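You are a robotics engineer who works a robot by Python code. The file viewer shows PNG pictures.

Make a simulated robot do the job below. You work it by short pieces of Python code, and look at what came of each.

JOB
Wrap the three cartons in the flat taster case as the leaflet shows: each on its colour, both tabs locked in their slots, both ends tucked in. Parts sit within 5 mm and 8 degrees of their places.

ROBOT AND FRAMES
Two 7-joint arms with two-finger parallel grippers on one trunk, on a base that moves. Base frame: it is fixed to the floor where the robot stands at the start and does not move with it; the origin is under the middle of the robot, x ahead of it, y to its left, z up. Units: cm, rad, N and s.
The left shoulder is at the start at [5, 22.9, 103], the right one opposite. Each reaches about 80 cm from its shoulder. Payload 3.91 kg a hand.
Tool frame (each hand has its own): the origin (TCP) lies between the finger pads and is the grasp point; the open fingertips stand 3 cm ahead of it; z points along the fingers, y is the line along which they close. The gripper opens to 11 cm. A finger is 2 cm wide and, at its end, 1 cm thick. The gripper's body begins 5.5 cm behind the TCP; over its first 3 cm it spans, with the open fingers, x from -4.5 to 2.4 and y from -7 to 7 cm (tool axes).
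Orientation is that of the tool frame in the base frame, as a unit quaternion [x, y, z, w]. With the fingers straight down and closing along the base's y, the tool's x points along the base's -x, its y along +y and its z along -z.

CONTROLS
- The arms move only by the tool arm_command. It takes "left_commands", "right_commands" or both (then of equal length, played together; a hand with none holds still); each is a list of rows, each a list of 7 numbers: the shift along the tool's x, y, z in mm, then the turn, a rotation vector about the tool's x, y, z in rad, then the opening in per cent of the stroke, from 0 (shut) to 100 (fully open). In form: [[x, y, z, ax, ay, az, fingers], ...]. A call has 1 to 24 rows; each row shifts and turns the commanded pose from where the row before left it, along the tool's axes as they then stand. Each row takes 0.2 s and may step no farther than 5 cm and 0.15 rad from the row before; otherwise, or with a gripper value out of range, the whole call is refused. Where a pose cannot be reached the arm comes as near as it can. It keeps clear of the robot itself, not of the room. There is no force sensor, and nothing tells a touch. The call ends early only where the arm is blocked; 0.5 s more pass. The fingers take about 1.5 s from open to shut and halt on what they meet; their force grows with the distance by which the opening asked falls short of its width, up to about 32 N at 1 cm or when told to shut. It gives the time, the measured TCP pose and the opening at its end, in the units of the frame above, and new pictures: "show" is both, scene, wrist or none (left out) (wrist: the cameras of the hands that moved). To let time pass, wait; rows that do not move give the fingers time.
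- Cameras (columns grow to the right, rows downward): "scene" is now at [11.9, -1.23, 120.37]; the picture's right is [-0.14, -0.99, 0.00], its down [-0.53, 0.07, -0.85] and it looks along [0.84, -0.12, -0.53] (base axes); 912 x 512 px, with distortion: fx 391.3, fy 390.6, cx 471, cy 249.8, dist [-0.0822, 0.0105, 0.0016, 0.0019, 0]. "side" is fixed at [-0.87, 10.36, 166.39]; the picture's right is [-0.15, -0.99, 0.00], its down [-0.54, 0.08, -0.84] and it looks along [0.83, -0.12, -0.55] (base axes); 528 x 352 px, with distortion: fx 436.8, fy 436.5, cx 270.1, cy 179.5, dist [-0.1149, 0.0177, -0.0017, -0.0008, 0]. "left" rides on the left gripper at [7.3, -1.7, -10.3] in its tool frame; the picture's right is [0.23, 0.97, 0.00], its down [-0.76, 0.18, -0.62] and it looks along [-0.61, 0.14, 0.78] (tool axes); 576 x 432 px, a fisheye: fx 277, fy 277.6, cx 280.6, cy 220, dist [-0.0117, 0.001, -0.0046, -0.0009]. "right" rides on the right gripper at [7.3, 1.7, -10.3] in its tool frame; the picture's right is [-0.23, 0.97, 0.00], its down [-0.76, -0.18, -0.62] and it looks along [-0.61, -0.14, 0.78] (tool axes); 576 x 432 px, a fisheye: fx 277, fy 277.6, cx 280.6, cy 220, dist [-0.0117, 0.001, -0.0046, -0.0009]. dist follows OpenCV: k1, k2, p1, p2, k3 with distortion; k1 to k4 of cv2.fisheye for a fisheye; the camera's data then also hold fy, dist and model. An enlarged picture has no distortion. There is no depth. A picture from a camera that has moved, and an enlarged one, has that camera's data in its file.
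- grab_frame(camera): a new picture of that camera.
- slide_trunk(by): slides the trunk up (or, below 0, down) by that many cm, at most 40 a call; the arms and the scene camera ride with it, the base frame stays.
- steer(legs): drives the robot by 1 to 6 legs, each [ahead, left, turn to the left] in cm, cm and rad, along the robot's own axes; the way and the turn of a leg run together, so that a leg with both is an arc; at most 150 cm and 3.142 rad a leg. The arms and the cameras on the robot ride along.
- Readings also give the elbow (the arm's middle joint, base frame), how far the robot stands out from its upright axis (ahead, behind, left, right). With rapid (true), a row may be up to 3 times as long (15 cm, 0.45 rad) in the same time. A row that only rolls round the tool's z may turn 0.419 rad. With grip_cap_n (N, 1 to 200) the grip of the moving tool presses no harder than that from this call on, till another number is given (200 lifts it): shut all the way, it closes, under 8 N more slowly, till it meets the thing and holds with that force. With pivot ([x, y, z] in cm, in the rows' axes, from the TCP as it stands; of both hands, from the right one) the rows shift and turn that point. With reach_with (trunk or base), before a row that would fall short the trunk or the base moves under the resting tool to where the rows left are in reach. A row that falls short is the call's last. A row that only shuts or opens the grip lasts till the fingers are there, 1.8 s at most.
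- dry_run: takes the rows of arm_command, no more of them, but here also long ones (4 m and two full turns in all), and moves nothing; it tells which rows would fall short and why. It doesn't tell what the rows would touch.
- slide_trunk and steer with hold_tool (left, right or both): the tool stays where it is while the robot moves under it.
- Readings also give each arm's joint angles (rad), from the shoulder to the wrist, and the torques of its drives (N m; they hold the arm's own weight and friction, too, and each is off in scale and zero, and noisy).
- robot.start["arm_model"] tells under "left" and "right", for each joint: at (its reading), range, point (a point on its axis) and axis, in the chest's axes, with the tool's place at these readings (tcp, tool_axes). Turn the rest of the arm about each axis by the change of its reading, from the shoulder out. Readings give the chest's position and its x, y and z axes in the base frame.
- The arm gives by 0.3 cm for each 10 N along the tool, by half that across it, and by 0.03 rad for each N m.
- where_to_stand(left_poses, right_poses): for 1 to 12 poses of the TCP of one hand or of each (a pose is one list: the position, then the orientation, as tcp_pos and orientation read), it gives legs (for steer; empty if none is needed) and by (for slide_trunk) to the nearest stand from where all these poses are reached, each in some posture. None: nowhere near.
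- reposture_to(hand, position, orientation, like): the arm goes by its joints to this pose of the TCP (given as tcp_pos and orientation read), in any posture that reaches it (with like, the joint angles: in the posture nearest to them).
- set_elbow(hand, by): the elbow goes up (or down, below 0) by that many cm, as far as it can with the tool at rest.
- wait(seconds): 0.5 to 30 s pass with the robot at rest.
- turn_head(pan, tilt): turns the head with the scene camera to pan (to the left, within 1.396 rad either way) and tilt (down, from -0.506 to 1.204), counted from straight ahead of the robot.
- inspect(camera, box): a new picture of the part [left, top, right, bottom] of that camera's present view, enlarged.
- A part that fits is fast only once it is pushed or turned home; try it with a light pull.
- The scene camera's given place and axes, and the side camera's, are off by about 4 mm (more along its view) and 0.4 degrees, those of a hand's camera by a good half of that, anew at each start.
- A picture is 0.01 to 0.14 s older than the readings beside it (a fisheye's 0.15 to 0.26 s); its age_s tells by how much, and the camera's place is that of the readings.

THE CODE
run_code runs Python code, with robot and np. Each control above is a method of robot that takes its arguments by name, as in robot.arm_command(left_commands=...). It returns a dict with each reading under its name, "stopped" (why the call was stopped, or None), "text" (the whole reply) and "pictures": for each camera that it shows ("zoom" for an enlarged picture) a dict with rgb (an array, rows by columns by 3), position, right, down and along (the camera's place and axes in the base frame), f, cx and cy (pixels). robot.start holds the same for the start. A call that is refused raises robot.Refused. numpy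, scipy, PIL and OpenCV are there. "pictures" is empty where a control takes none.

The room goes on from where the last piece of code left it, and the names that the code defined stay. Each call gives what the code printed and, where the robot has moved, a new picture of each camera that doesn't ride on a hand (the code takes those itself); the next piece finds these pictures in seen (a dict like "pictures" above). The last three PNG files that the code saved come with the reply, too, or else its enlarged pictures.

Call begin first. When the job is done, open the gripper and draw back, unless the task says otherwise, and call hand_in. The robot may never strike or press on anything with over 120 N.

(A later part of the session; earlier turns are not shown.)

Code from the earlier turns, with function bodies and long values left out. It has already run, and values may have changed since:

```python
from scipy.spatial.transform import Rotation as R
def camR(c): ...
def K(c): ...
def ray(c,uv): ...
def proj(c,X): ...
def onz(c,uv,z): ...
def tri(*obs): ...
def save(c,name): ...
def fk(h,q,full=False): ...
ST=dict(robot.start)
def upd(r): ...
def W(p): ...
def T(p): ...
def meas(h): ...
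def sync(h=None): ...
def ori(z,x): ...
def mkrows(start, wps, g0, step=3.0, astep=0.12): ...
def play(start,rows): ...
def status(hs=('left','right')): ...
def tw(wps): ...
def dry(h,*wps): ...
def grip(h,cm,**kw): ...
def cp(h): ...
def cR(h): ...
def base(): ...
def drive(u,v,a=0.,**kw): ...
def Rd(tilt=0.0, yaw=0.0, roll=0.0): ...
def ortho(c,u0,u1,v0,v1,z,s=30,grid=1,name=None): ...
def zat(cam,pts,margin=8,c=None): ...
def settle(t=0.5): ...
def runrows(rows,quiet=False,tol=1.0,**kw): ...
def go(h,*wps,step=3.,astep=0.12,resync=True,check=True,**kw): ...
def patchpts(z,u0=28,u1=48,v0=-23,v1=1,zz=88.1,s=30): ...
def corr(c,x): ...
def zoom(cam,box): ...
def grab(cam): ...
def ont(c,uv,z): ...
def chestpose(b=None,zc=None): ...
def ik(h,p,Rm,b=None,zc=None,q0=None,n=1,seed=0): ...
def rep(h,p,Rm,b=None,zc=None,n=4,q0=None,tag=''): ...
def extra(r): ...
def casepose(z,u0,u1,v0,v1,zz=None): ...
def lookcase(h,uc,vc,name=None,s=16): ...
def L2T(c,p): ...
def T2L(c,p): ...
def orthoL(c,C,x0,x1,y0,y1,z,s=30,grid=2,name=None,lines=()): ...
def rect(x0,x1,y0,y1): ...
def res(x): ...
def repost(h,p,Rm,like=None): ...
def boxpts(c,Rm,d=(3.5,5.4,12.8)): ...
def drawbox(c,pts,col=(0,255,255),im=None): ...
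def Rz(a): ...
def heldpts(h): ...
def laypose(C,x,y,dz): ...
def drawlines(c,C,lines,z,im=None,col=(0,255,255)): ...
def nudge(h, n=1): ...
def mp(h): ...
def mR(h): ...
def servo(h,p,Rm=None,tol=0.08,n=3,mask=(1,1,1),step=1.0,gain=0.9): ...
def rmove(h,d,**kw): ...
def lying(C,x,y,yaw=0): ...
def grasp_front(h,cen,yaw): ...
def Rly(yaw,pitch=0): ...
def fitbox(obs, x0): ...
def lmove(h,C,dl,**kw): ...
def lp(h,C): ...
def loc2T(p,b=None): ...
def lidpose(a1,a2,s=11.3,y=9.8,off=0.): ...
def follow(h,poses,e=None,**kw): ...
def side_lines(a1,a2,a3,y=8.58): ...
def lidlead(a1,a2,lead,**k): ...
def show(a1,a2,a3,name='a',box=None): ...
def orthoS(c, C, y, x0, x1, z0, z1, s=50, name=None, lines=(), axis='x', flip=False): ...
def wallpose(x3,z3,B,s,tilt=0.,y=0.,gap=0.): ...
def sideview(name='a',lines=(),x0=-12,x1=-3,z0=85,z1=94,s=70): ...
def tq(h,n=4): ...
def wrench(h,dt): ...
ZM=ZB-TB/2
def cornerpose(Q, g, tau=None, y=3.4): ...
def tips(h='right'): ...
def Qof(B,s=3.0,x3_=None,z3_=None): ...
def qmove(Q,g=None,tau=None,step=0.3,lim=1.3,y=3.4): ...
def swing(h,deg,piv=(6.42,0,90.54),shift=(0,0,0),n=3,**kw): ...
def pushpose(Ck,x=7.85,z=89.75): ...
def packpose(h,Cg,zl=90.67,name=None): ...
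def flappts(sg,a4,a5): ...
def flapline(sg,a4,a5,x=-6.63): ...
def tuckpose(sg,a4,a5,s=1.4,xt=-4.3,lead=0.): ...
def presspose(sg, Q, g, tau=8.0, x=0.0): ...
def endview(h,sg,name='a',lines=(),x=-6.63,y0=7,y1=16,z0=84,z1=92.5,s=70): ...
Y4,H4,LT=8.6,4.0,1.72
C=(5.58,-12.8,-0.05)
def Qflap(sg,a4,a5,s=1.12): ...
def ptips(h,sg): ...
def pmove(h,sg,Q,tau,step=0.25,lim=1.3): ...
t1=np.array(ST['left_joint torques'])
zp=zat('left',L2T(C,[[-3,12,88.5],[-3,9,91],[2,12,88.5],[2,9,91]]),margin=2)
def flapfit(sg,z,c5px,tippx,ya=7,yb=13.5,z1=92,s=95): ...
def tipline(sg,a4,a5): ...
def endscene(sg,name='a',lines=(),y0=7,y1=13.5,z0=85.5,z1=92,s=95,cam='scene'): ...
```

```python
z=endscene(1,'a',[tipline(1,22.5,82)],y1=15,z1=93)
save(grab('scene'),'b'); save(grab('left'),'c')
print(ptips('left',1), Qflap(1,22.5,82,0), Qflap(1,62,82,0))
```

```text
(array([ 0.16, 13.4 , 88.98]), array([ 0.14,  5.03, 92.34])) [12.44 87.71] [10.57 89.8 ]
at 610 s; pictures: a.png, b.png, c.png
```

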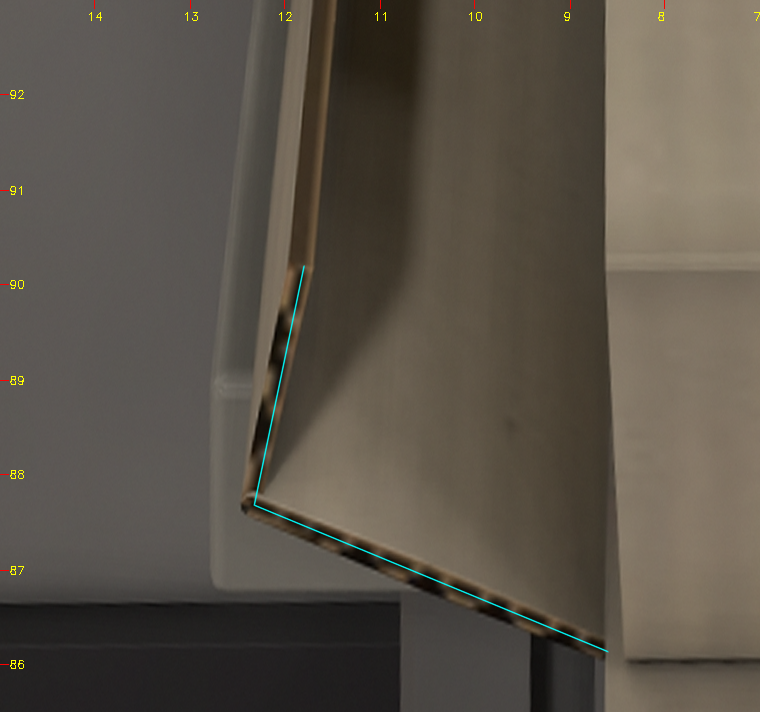

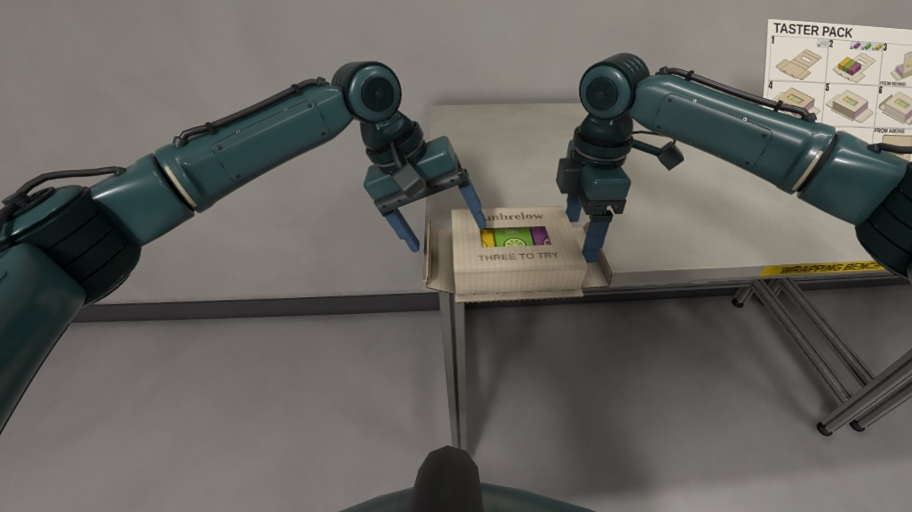

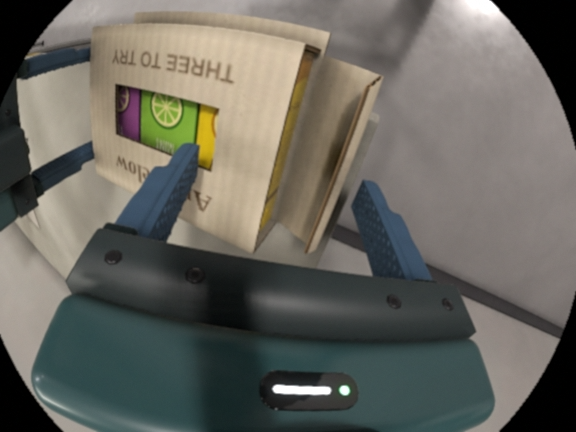

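```python
def cornerQ(sg,a4,tau,past=0.8,off=0.0):
    c4,c5,d=flappts(sg,a4,82); a=np.radians(tau); t=np.array([-sg*np.sin(a),-np.cos(a)]); c=np.array([-sg*np.cos(a),np.sin(a)])
    return c5-c*(0.14+off)+t*past
print(cornerQ(1,22.5,30,off=0.5))
grip('left',10.0,quiet=True)
pmove('left',1,np.array([13.6,88.0]),30,step=0.5)
pmove('left',1,cornerQ(1,22.5,30,off=0.5),30,step=0.4)
settle(0.5)
z=endscene(1,'a',[tipline(1,22.5,82)],y1=15,z1=93,z0=84.5,s=80)
save(grab('left'),'c')
```

```text
[12.48 86.67]
Q [13.48 88.2 ] aim [13.6 88. ] inner [ 4.83 93.2 ] lag [-0.23 -0.06  0.06] gap 9.99
Q [12.67 86.64] aim [12.48 86.67] inner [ 4.02 91.65] lag [-0.25 -0.26  0.08] gap 9.99
at 613 s; pictures: scene, side, a.png, c.png
```

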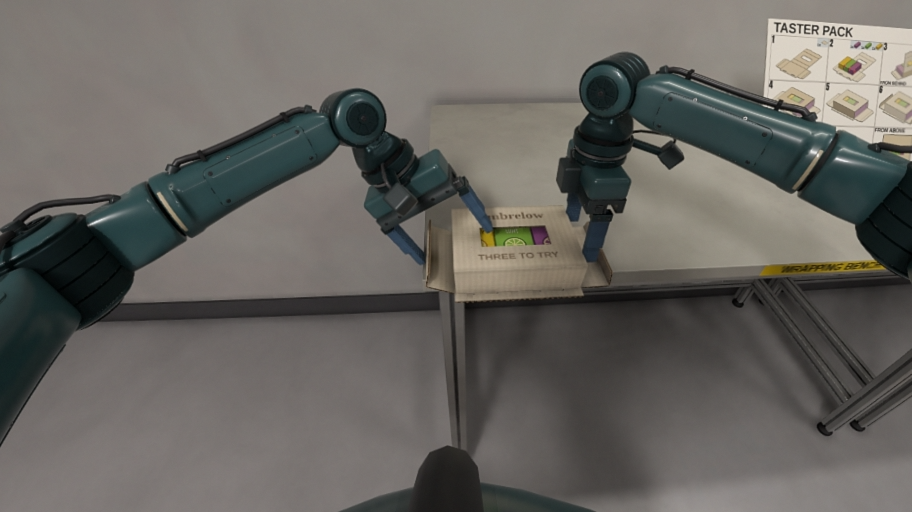

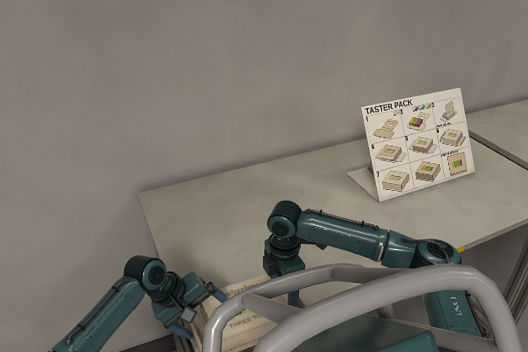

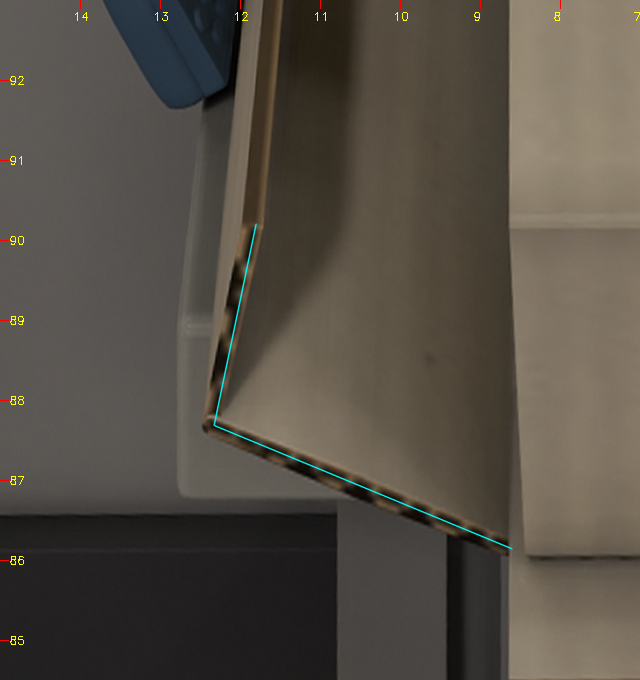

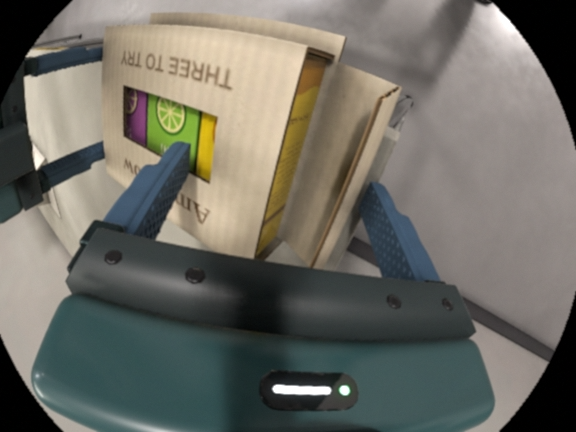

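```python
for a4,tau in [(24,30),(30,29),(36,27),(42,25)]:
    pmove('left',1,cornerQ(1,a4,tau),tau,step=0.25)
settle(0.5)
z=endscene(1,'a',[tipline(1,42,82)],y1=15,z1=93,z0=84.5,s=80)
save(grab('left'),'c'); status()
```

```text
Q [11.86 86.98] aim [12.   87.02] inner [ 3.14 91.98] lag [-0.22 -0.09  0.1 ] gap 10.05
Q [11.79 87.43] aim [11.82 87.39] inner [ 3.  92.3] lag [-0.13 -0.06  0.06] gap 10.05
Q [11.74 87.74] aim [11.62 87.73] inner [ 2.8  92.32] lag [ 0.01 -0.19  0.05] gap 10.05
Q [11.6  87.97] aim [11.38 88.05] inner [ 2.46 92.18] lag [-0.17 -0.38  0.14] gap 10.06
left T [ 5.76 -4.54 92.84] z [-0.   -0.42 -0.91] x [-1.   -0.    0.01] gap 10.06 err [ 0.17  0.36 -0.1 ] 0.008 q [ 1.42  0.31 -1.32  1.3   1.63 -1.37  0.96]
right T [  5.6  -22.51  92.31] z [-0.  0. -1.] x [ 0. -1. -0.] gap 8.0 err [-0.11 -0.11 -0.04] 0.003 q [ 1.52  0.6  -1.45  1.43  1.52 -1.66 -0.76]
at 617 s; pictures: scene, side, a.png, c.png
```

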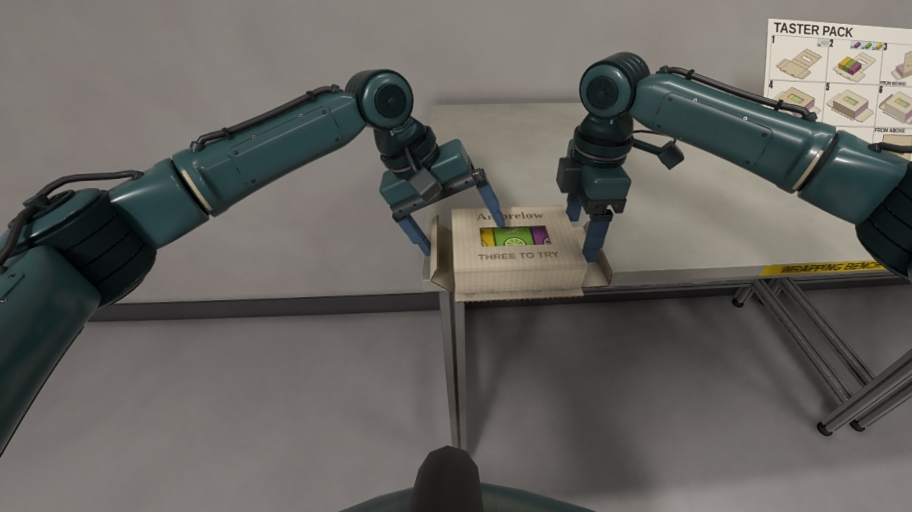

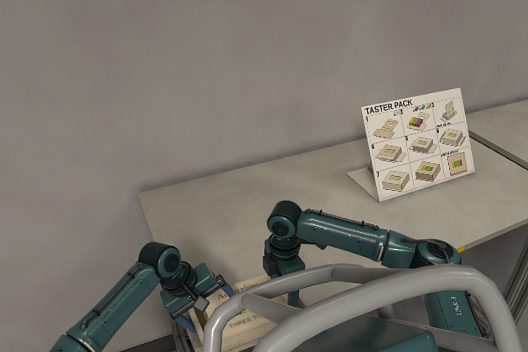

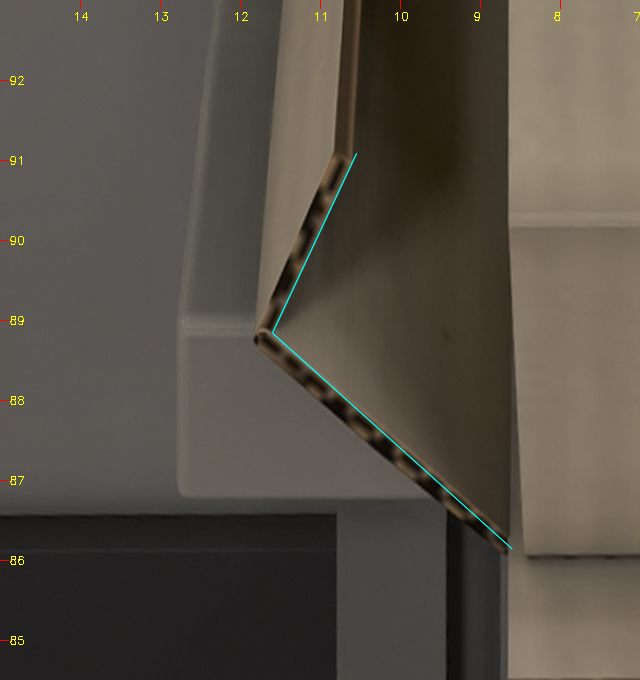

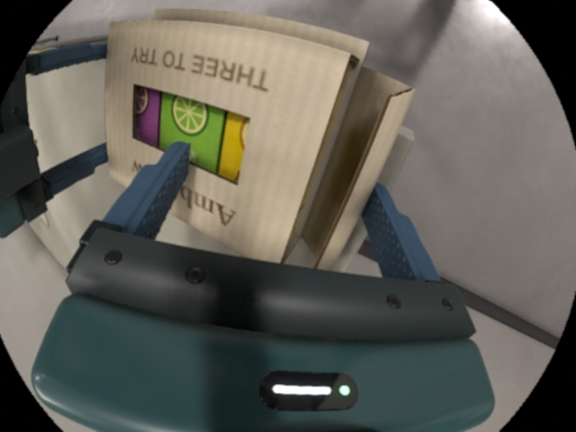

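```python
for a4,tau in [(48,23),(53,21),(58,19),(62,17)]:
    pmove('left',1,cornerQ(1,a4,tau),tau,step=0.25)
settle(0.5)
z=endscene(1,'a',[tipline(1,62,82)],y1=15,z1=93,z0=84.5,s=80)
save(grab('left'),'c'); status()
```

```text
Q [11.1  88.57] aim [11.11 88.34] inner [ 1.8  92.47] lag [-0.22 -0.31 -0.12] gap 10.08
Q [11.06 88.46] aim [10.87 88.56] inner [ 1.63 92.01] lag [-0.28 -0.47  0.01] gap 10.08
Q [10.45 88.66] aim [10.61 88.76] inner [ 0.91 91.9 ] lag [-0.25 -0.3   0.12] gap 10.08
Q [10.19 88.79] aim [10.39 88.89] inner [ 0.55 91.71] lag [-0.25 -0.09  0.24] gap 10.07
left T [ 5.57 -6.57 93.14] z [ 0.   -0.29 -0.96] x [-1. -0. -0.] gap 10.06 err [ 0.23  0.09 -0.22] 0.004 q [ 1.48  0.2  -1.38  1.23  1.58 -1.45  1.02]
right T [  5.6  -22.51  92.31] z [-0.  0. -1.] x [ 0. -1. -0.] gap 7.99 err [-0.11 -0.11 -0.04] 0.003 q [ 1.52  0.6  -1.45  1.43  1.52 -1.66 -0.76]
at 621 s; pictures: scene, side, a.png, c.png
```

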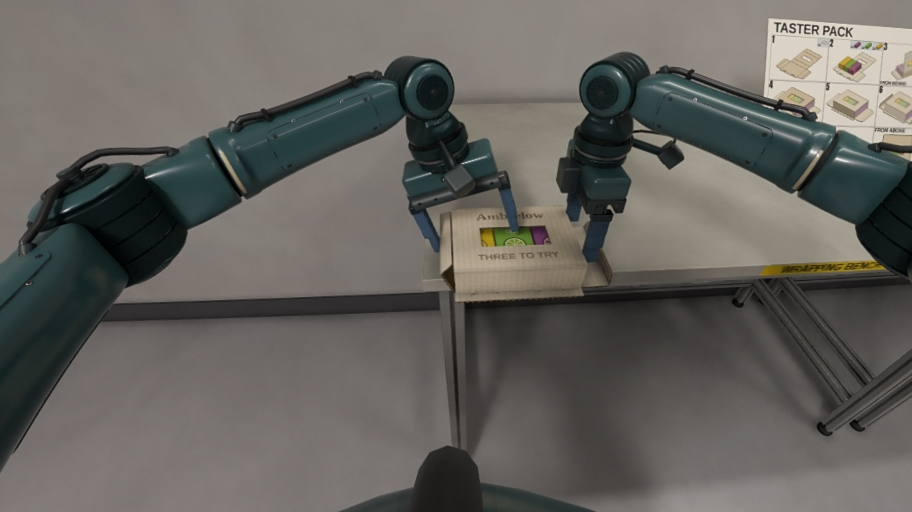

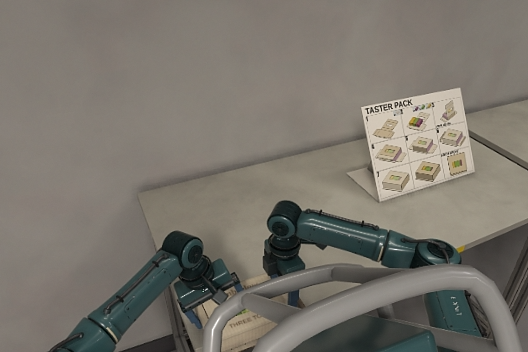

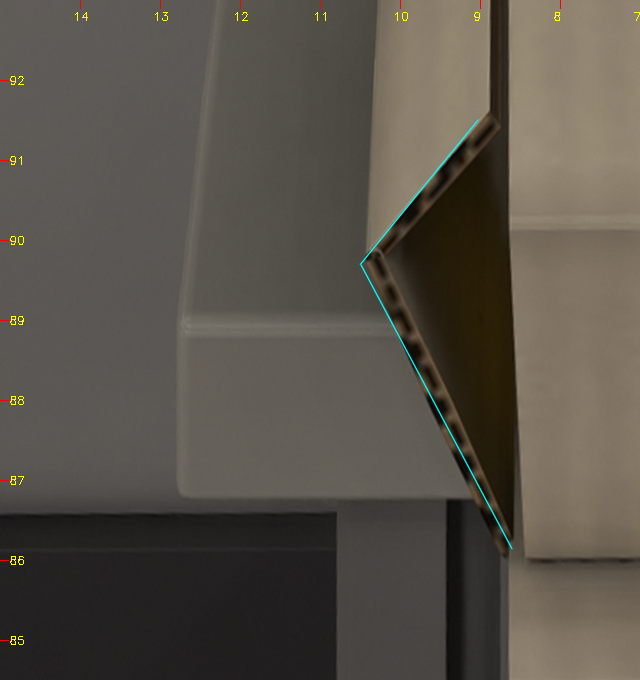

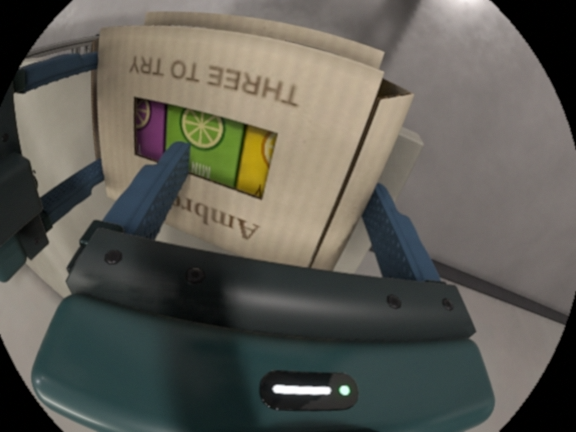

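```python
for a4,tau in [(55,17),(47,17)]:
    pmove('left',1,cornerQ(1,a4,tau),tau,step=0.25)
pmove('left',1,np.array([11.9,88.9]),16,step=0.25)
pmove('left',1,np.array([11.7,90.2]),14,step=0.3)
settle(1.0)
z=endscene(1,'a',[tipline(1,48,82)],y1=15,z1=93,z0=84.5,s=80)
save(grab('left'),'c'); status()
```

```text
Q [10.9  88.69] aim [10.81 88.64] inner [ 1.32 91.61] lag [-0.04 -0.19  0.17] gap 10.02
Q [11.07 88.33] aim [11.25 88.28] inner [ 1.43 91.25] lag [-0.04  0.02  0.13] gap 10.07
Q [12.14 88.94] aim [11.9 88.9] inner [ 2.54 91.67] lag [-0.14 -0.25  0.11] gap 9.98
Q [11.56 90.2 ] aim [11.7 90.2] inner [ 1.88 92.64] lag [-0.17 -0.12  0.1 ] gap 9.98
left T [ 5.63 -5.32 94.34] z [-0.   -0.25 -0.97] x [-1. -0.  0.] gap 9.98 err [ 0.19  0.14 -0.09] 0.006 q [ 1.52  0.21 -1.4   1.23  1.6  -1.5   1.02]
right T [  5.59 -22.49  92.3 ] z [-0.  0. -1.] x [ 0. -1. -0.] gap 7.99 err [-0.12 -0.1  -0.05] 0.003 q [ 1.52  0.6  -1.45  1.43  1.52 -1.66 -0.76]
at 627 s; pictures: scene, side, a.png, c.png
```

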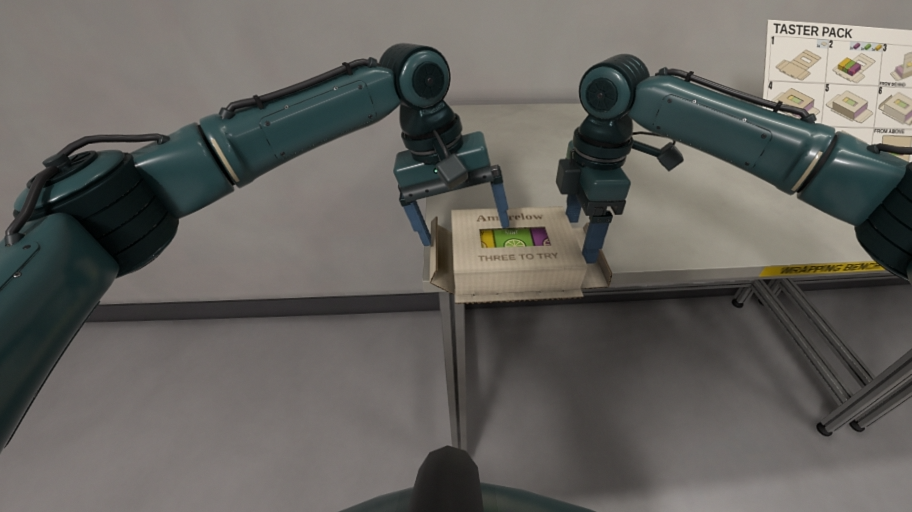

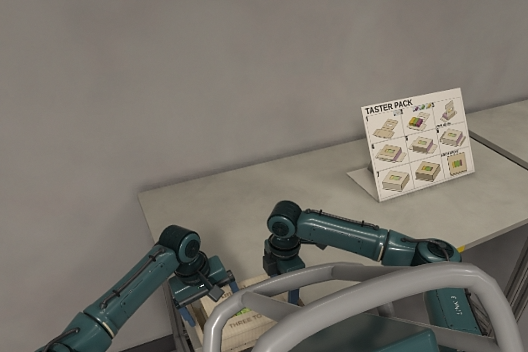

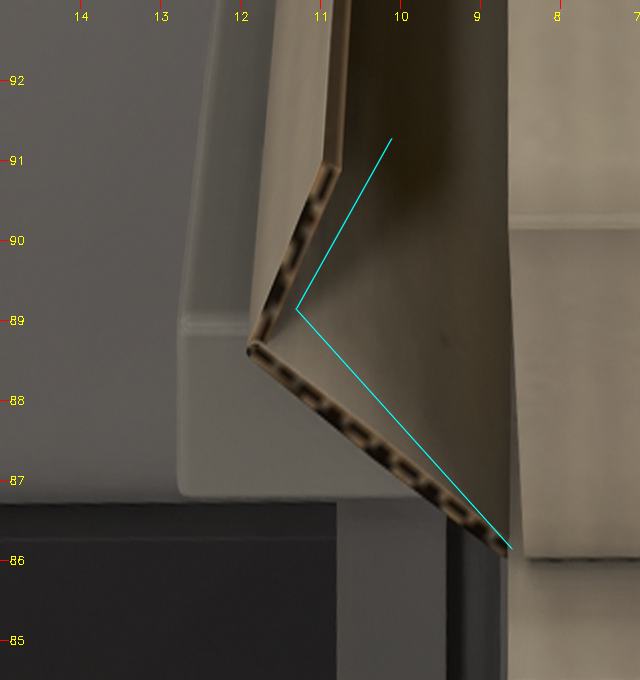

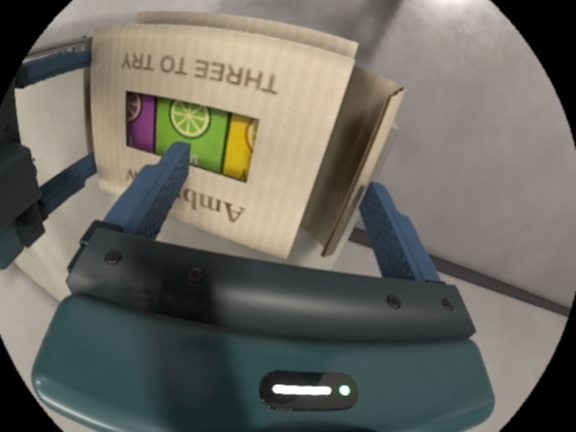

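```python
def polar(sg,Q): 
    d=np.array([sg*Q[0]-Y4,Q[1]-ZM]); return np.round([np.linalg.norm(d),np.degrees(np.arctan2(d[1],d[0]))],2)
q0=Qflap(1,38,82,0.8); print(q0)
pmove('left',1,q0+np.array([0.35,0.25]),14,step=0.25)
pmove('left',1,q0,14,step=0.15)
for a4,a5,s_ in [(42,86,0.82),(46,91,0.87),(50,96,0.93)]:
    pmove('left',1,Qflap(1,a4,a5,s_),12,step=0.15); print(polar(1,ptips('left',1)[0][1:]),polar(1,Qflap(1,a4,a5,s_)))
settle(0.5)
z=endscene(1,'a',[tipline(1,50,96)],y1=14,z1=97,z0=85.5,s=80)
save(grab('left'),'c'); status()
```

```text
[11.48 89.38]
Q [11.81 89.62] aim [11.83 89.63] inner [ 2.14 92.08] lag [-0.29 -0.14  0.07] gap 9.98
Q [11.51 89.47] aim [11.48 89.38] inner [ 1.82 91.89] lag [-0.19 -0.16 -0.02] gap 9.99
Q [11.23 89.44] aim [11.19 89.56] inner [ 1.4  91.41] lag [-0.17 -0.14  0.14] gap 10.03
[ 4.22 51.47] [ 4.29 52.88]
Q [10.94 89.65] aim [10.85 89.72] inner [ 1.11 91.64] lag [-0.11 -0.2   0.25] gap 10.03
[ 4.22 56.31] [ 4.23 57.9 ]
Q [10.43 89.95] aim [10.49 89.85] inner [ 0.6  91.97] lag [-0.07 -0.11  0.18] gap 10.03
[ 4.23 64.4 ] [ 4.16 63.02]
left T [ 5.54 -6.68 93.92] z [-0.   -0.2  -0.98] x [-1.  0.  0.] gap 10.02 err [ 0.06  0.11 -0.16] 0.006 q [ 1.53  0.15 -1.42  1.17  1.58 -1.52  1.02]
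right T [  5.58 -22.49  92.31] z [-0.  0. -1.] x [ 0. -1. -0.] gap 7.99 err [-0.13 -0.09 -0.04] 0.003 q [ 1.52  0.6  -1.45  1.43  1.52 -1.66 -0.76]
at 632 s; pictures: scene, side, a.png, c.png
```

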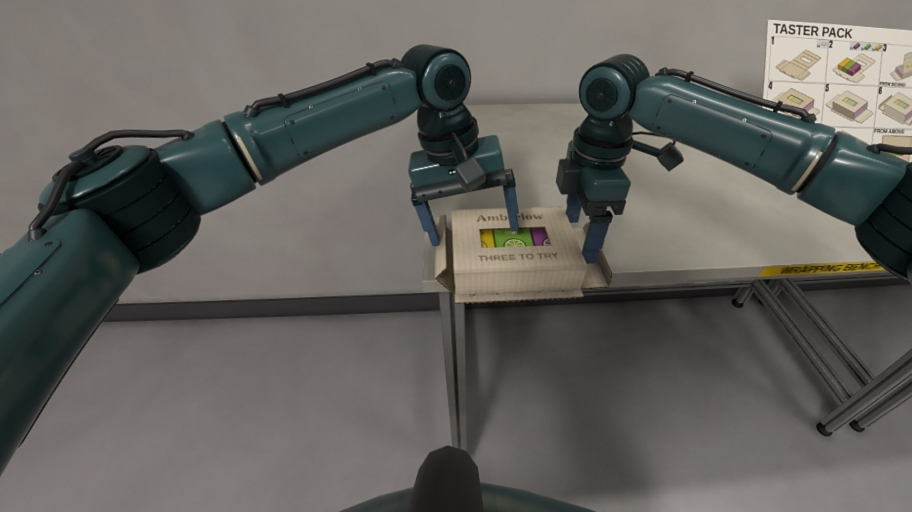

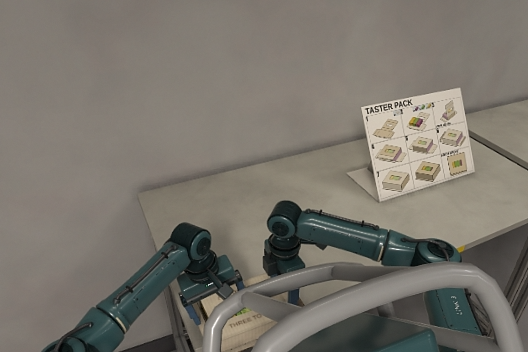

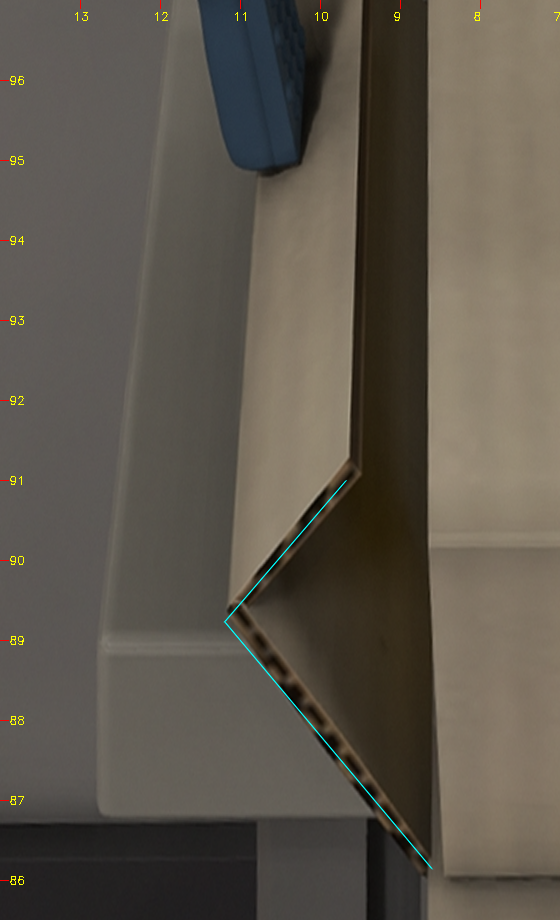

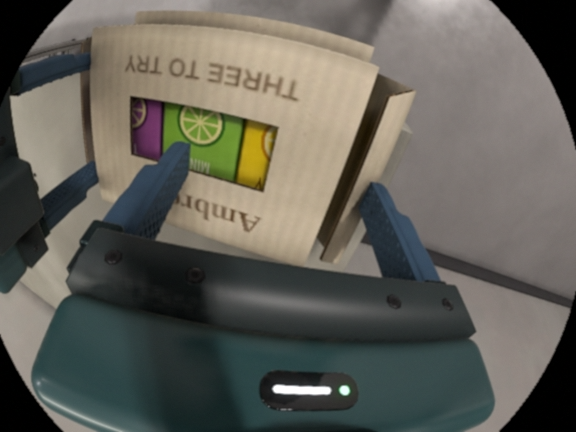

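```python
for a4,a5,s_ in [(55,98,0.88),(57,103,0.92)]:
    pmove('left',1,Qflap(1,a4,a5,s_),10,step=0.12); print(polar(1,ptips('left',1)[0][1:]),polar(1,Qflap(1,a4,a5,s_)))
settle(0.5)
z=endscene(1,'a',[tipline(1,57,103)],y1=14,z1=97,z0=85.5,s=80)
save(grab('left'),'c'); status()
```

```text
Q [10.37 89.96] aim [10.18 89.95] inner [ 0.48 91.66] lag [-0.16 -0.27  0.16] gap 10.03
[ 4.21 65.21] [ 4.13 67.43]
Q [ 9.9 90.1] aim [ 9.97 89.95] inner [ 0.01 91.8 ] lag [-0.2  -0.18  0.03] gap 10.03
[ 4.17 71.85] [ 4.05 70.19]
left T [ 5.63 -7.34 93.92] z [ 0.   -0.17 -0.99] x [-1.  0. -0.] gap 10.03 err [ 0.2   0.17 -0.02] 0.005 q [ 1.54  0.11 -1.43  1.14  1.57 -1.54  1.03]
right T [  5.58 -22.49  92.31] z [-0.  0. -1.] x [ 0. -1. -0.] gap 7.99 err [-0.13 -0.09 -0.04] 0.003 q [ 1.52  0.6  -1.45  1.43  1.52 -1.66 -0.76]
at 635 s; pictures: scene, side, a.png, c.png
```

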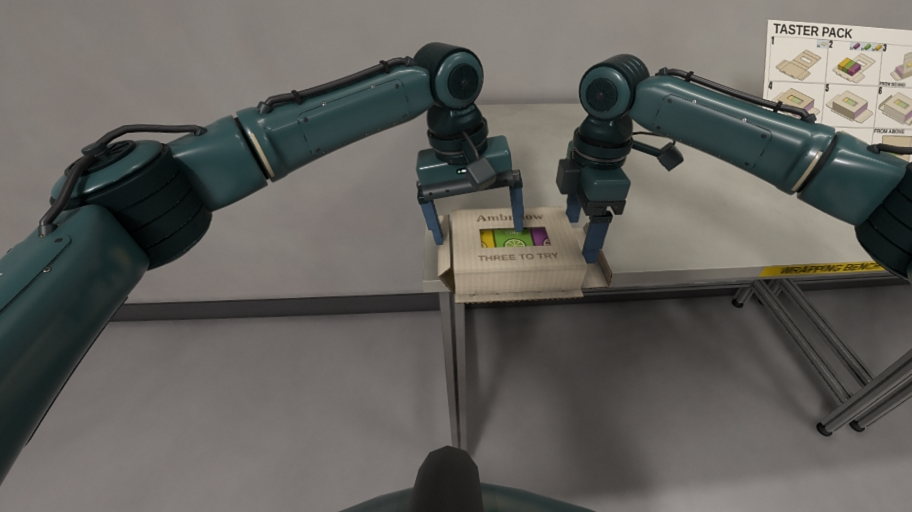

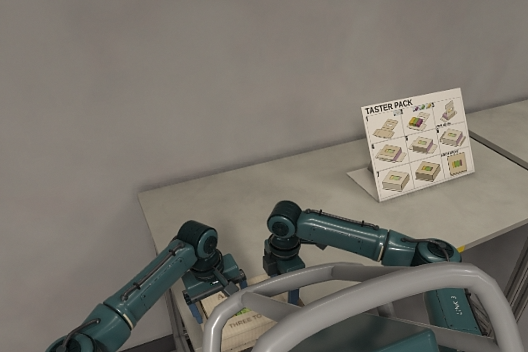

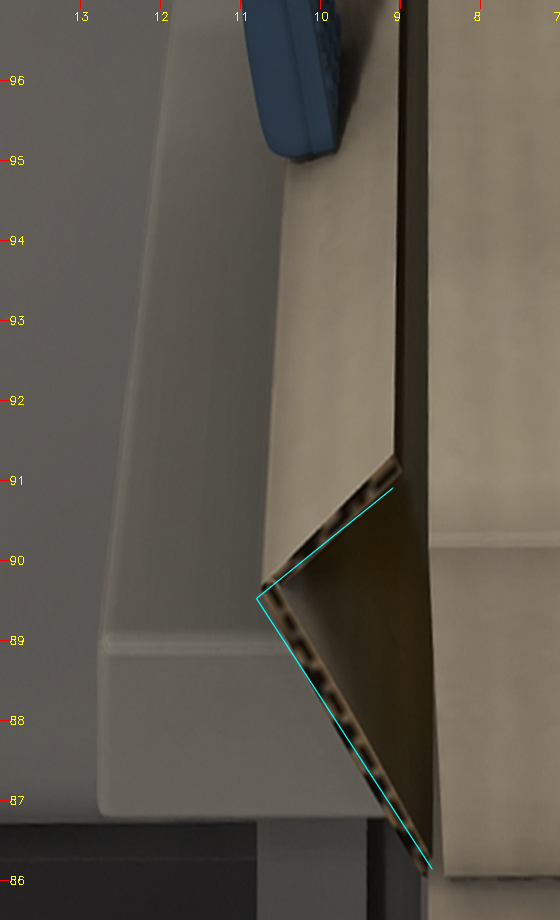

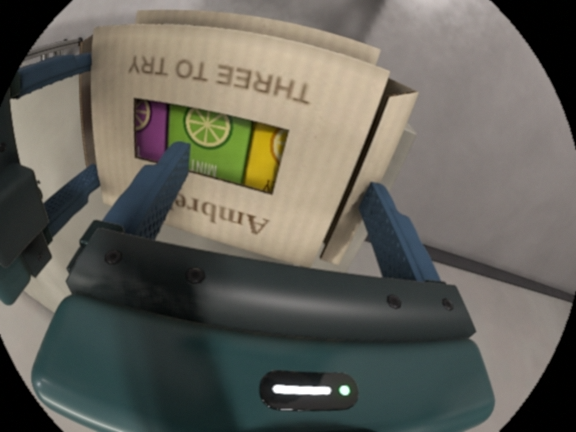

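```python
pmove('left',1,np.array([9.85,89.92]),9,step=0.1); print(polar(1,ptips('left',1)[0][1:]))
settle(0.5)
z=endscene(1,'a',[tipline(1,60,103)],y1=14,z1=97,z0=85.5,s=80)
save(grab('left'),'c'); status()
```

```text
Q [10.02 90.18] aim [ 9.85 89.92] inner [ 0.1  91.66] lag [-0.21 -0.3  -0.2 ] gap 10.03
[ 4.28 70.7 ]
left T [ 5.59 -7.29 93.89] z [ 0.   -0.15 -0.99] x [-1.  0. -0.] gap 10.03 err [0.21 0.31 0.2 ] 0.01 q [ 1.54  0.1  -1.44  1.13  1.57 -1.55  1.02]
right T [  5.58 -22.49  92.31] z [-0.  0. -1.] x [ 0. -1. -0.] gap 7.99 err [-0.13 -0.09 -0.04] 0.003 q [ 1.52  0.6  -1.45  1.43  1.52 -1.66 -0.76]
at 636 s; pictures: scene, side, a.png, c.png
```

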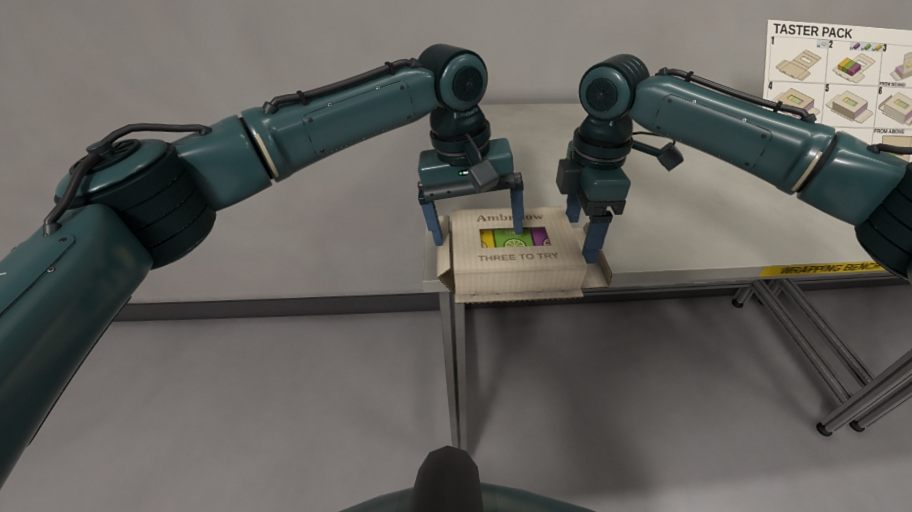

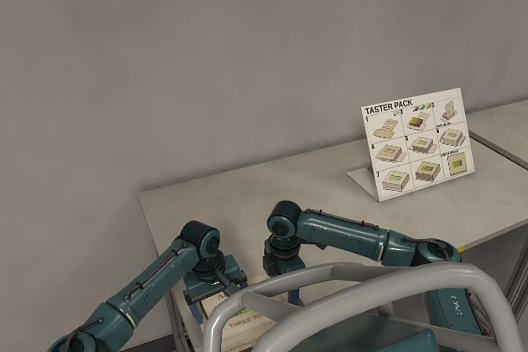

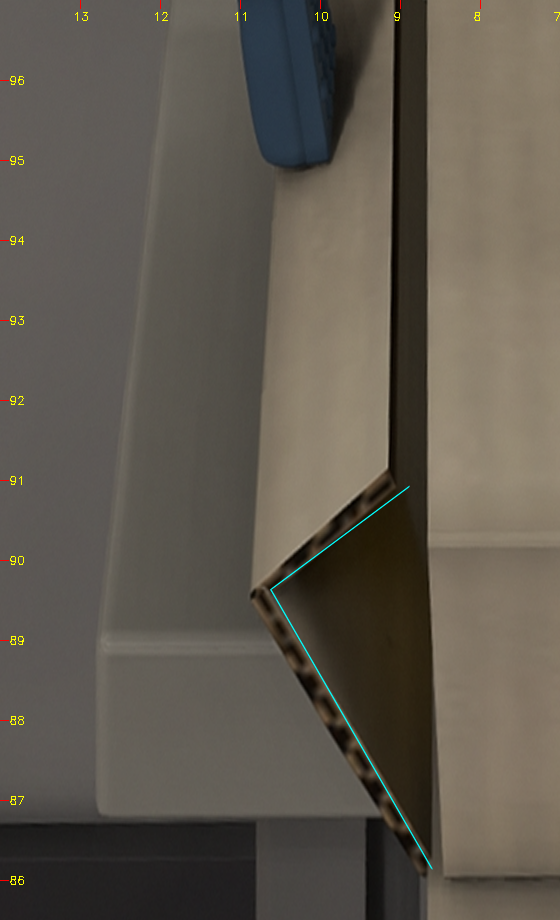

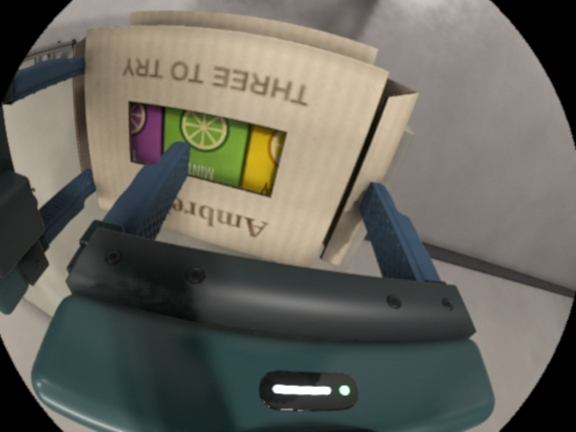

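```python
def prel(h,sg,dy,dz,step=0.1,dtau=0):
    # dy>0: inward
    Rm=cR(h); p=cp(h)
    if dtau:
        piv=L2T(C,ptips(h,sg)[0]); Rr=R.from_rotvec(Rz(C[2])@np.array([-sg*np.radians(dtau),0,0])).as_matrix(); p=piv+Rr@(p-piv); Rm=Rr@Rm
    go(h,(p+Rz(C[2])@np.array([0,-sg*dy,dz]),Rm),resync=False,check=False,step=step,quiet=True,tol=1.8)
    settle(0.5)
    o,i=ptips(h,sg); print('Q',o,polar(sg,o[1:]),'inner',i[1:],'lag',Rz(-C[2])@(cp(h)-mp(h)),'gap',ST[h+'_finger_gap'])
prel('left',1,0.4,0.0)
z=endscene(1,'a',[tipline(1,63,103)],y1=14,z1=97,z0=85.5,s=80)
save(grab('left'),'c')
```

```text
Q [-0.03  9.67 90.  ] [ 4.01 74.45] inner [-0.26 91.46] lag [-0.14 -0.35 -0.01] gap 10.04
at 638 s; pictures: scene, side, a.png, c.png
```

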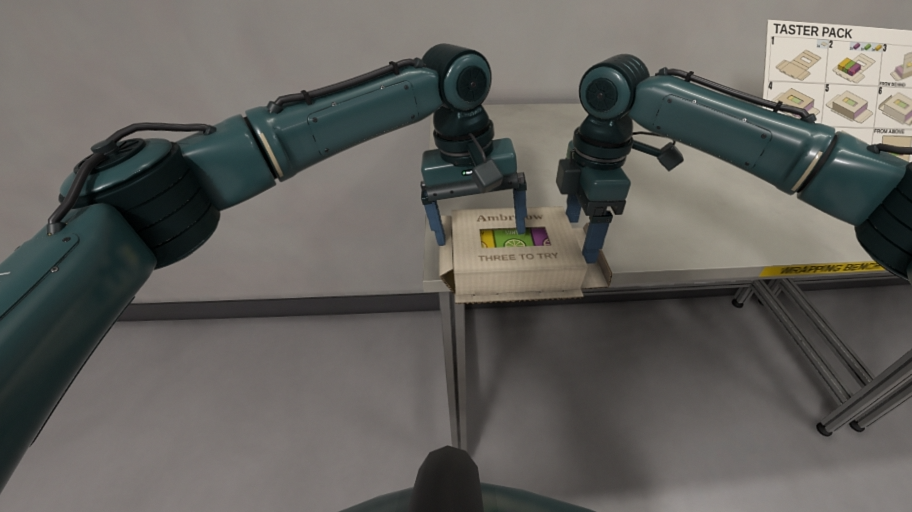

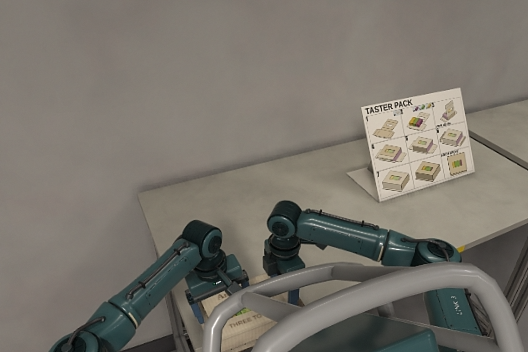

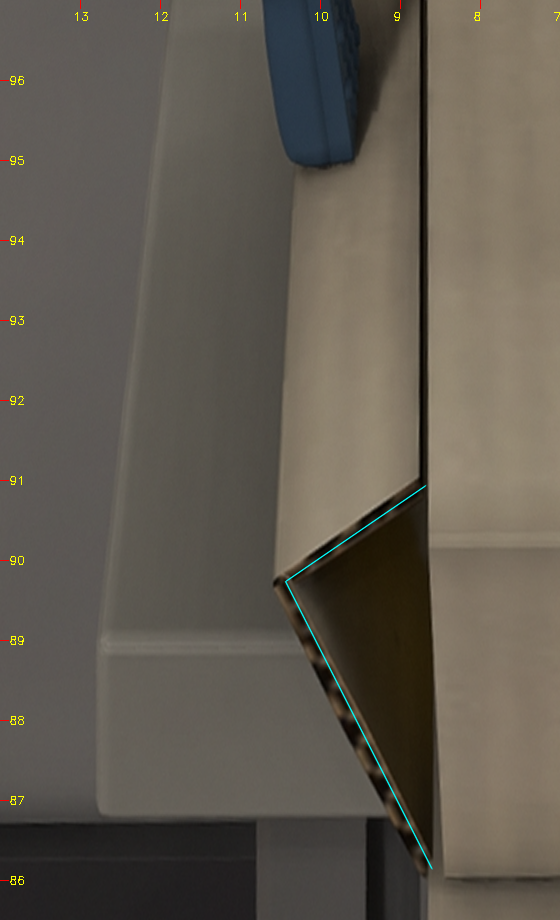

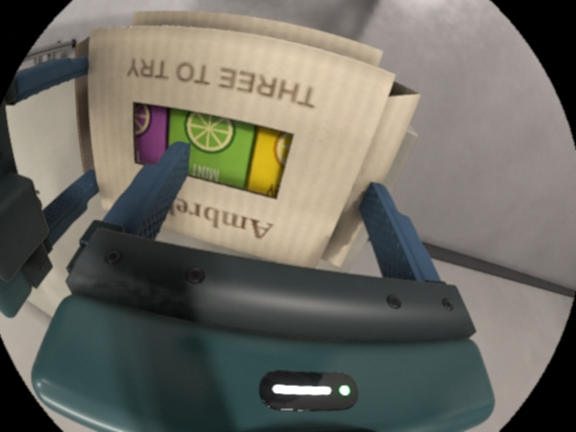

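```python
prel('left',1,0.45,0.06)
z=endscene(1,'a',[tipline(1,68,104)],y1=14,z1=97,z0=85.5,s=80)
save(grab('left'),'c')
```

```text
Q [ 0.07  9.18 90.16] [ 4.06 81.77] inner [-0.75 91.6 ] lag [-0.25 -0.3  -0.1 ] gap 10.04
at 640 s; pictures: scene, side, a.png, c.png
```

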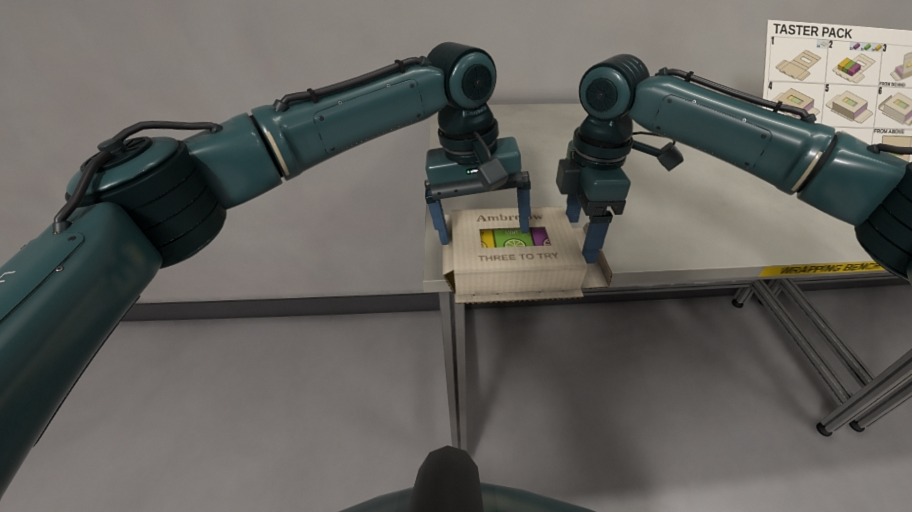

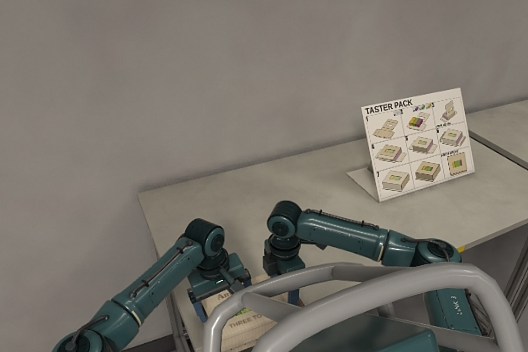

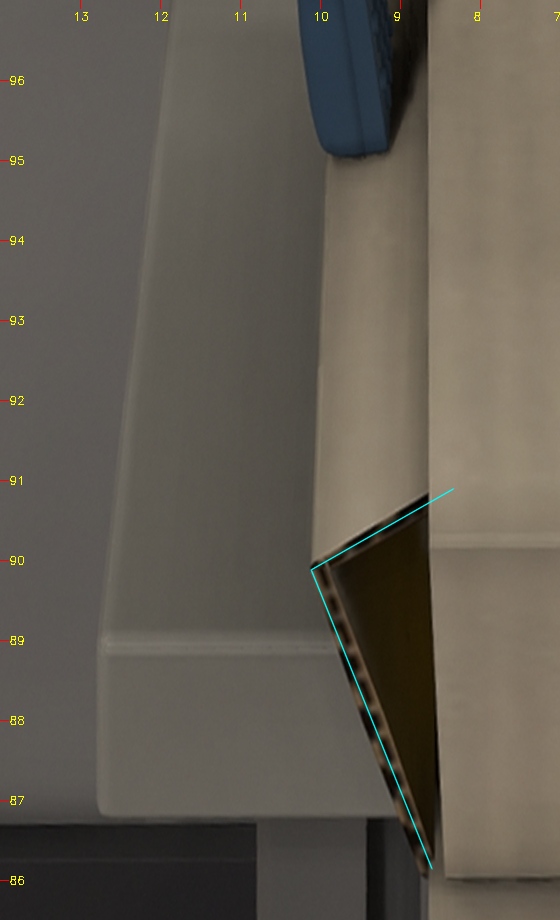

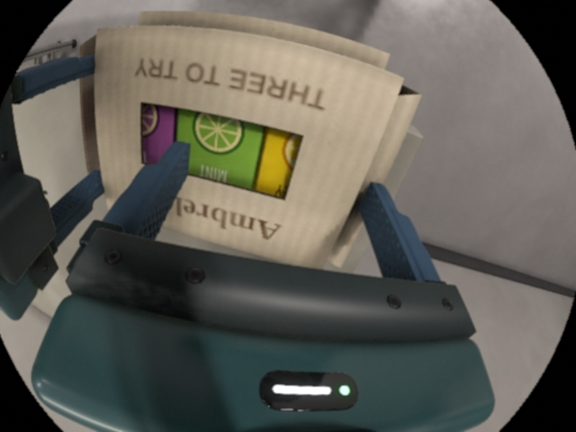

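```python
prel('left',1,0.45,0.10)
z=endscene(1,'a',[tipline(1,76,102)],y1=14,z1=97,z0=85.5,s=80)
save(grab('left'),'c')
```

```text
Q [-0.1   8.79 90.35] [ 4.22 87.4 ] inner [-1.18 91.77] lag [-0.1  -0.33 -0.18] gap 10.07
at 642 s; pictures: scene, side, a.png, c.png
```

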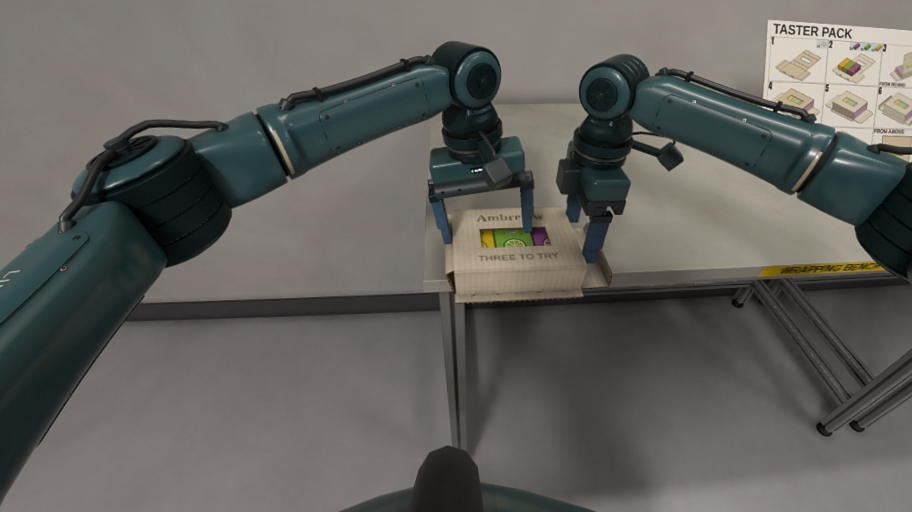

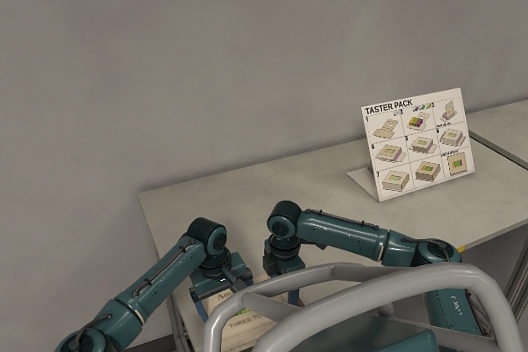

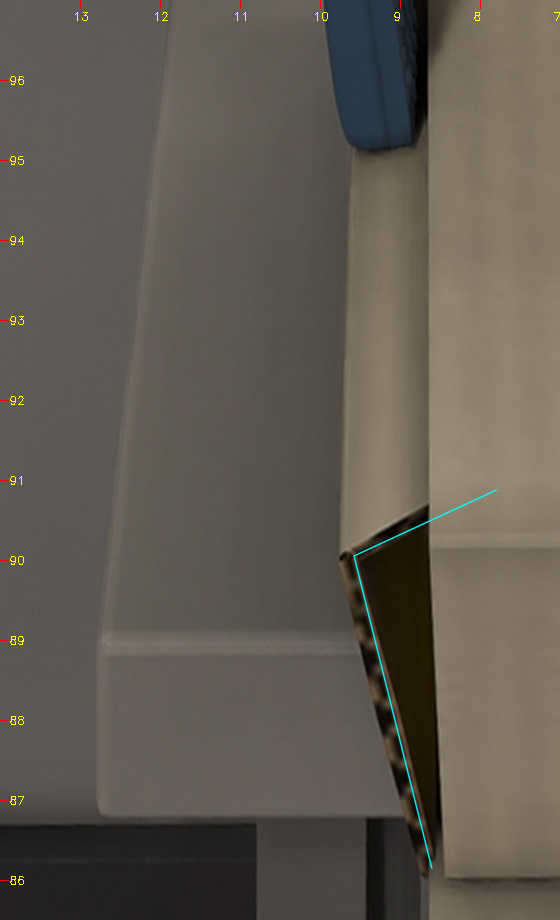

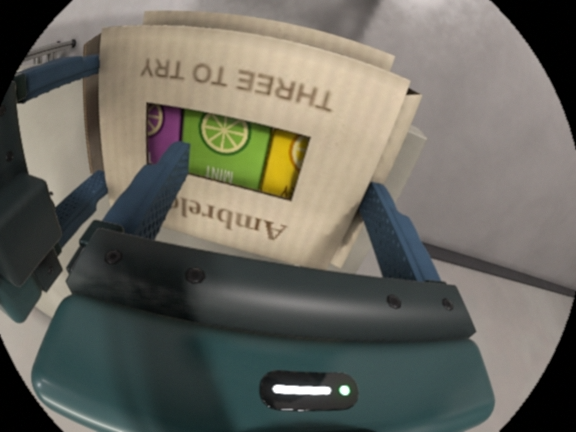

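```python
prel('left',1,0.0,0.25,step=0.06)
z=endscene(1,'a',[tipline(1,76,102)],y1=14,z1=97,z0=85.5,s=80)
prel('left',1,-0.1,0.35,step=0.1)
z=endscene(1,'b',[tipline(1,76,102)],y1=14,z1=97,z0=85.5,s=80)
save(grab('left'),'c')
```

```text
Q [ 0.08  8.6  90.39] [ 4.25 90.05] inner [-1.32 91.89] lag [-0.26 -0.19 -0.01] gap 10.03
Q [-0.12  8.67 90.57] [ 4.43 89.14] inner [-1.25 92.12] lag [-0.08 -0.17  0.14] gap 10.04
at 645 s; pictures: scene, side, a.png, b.png, c.png
```

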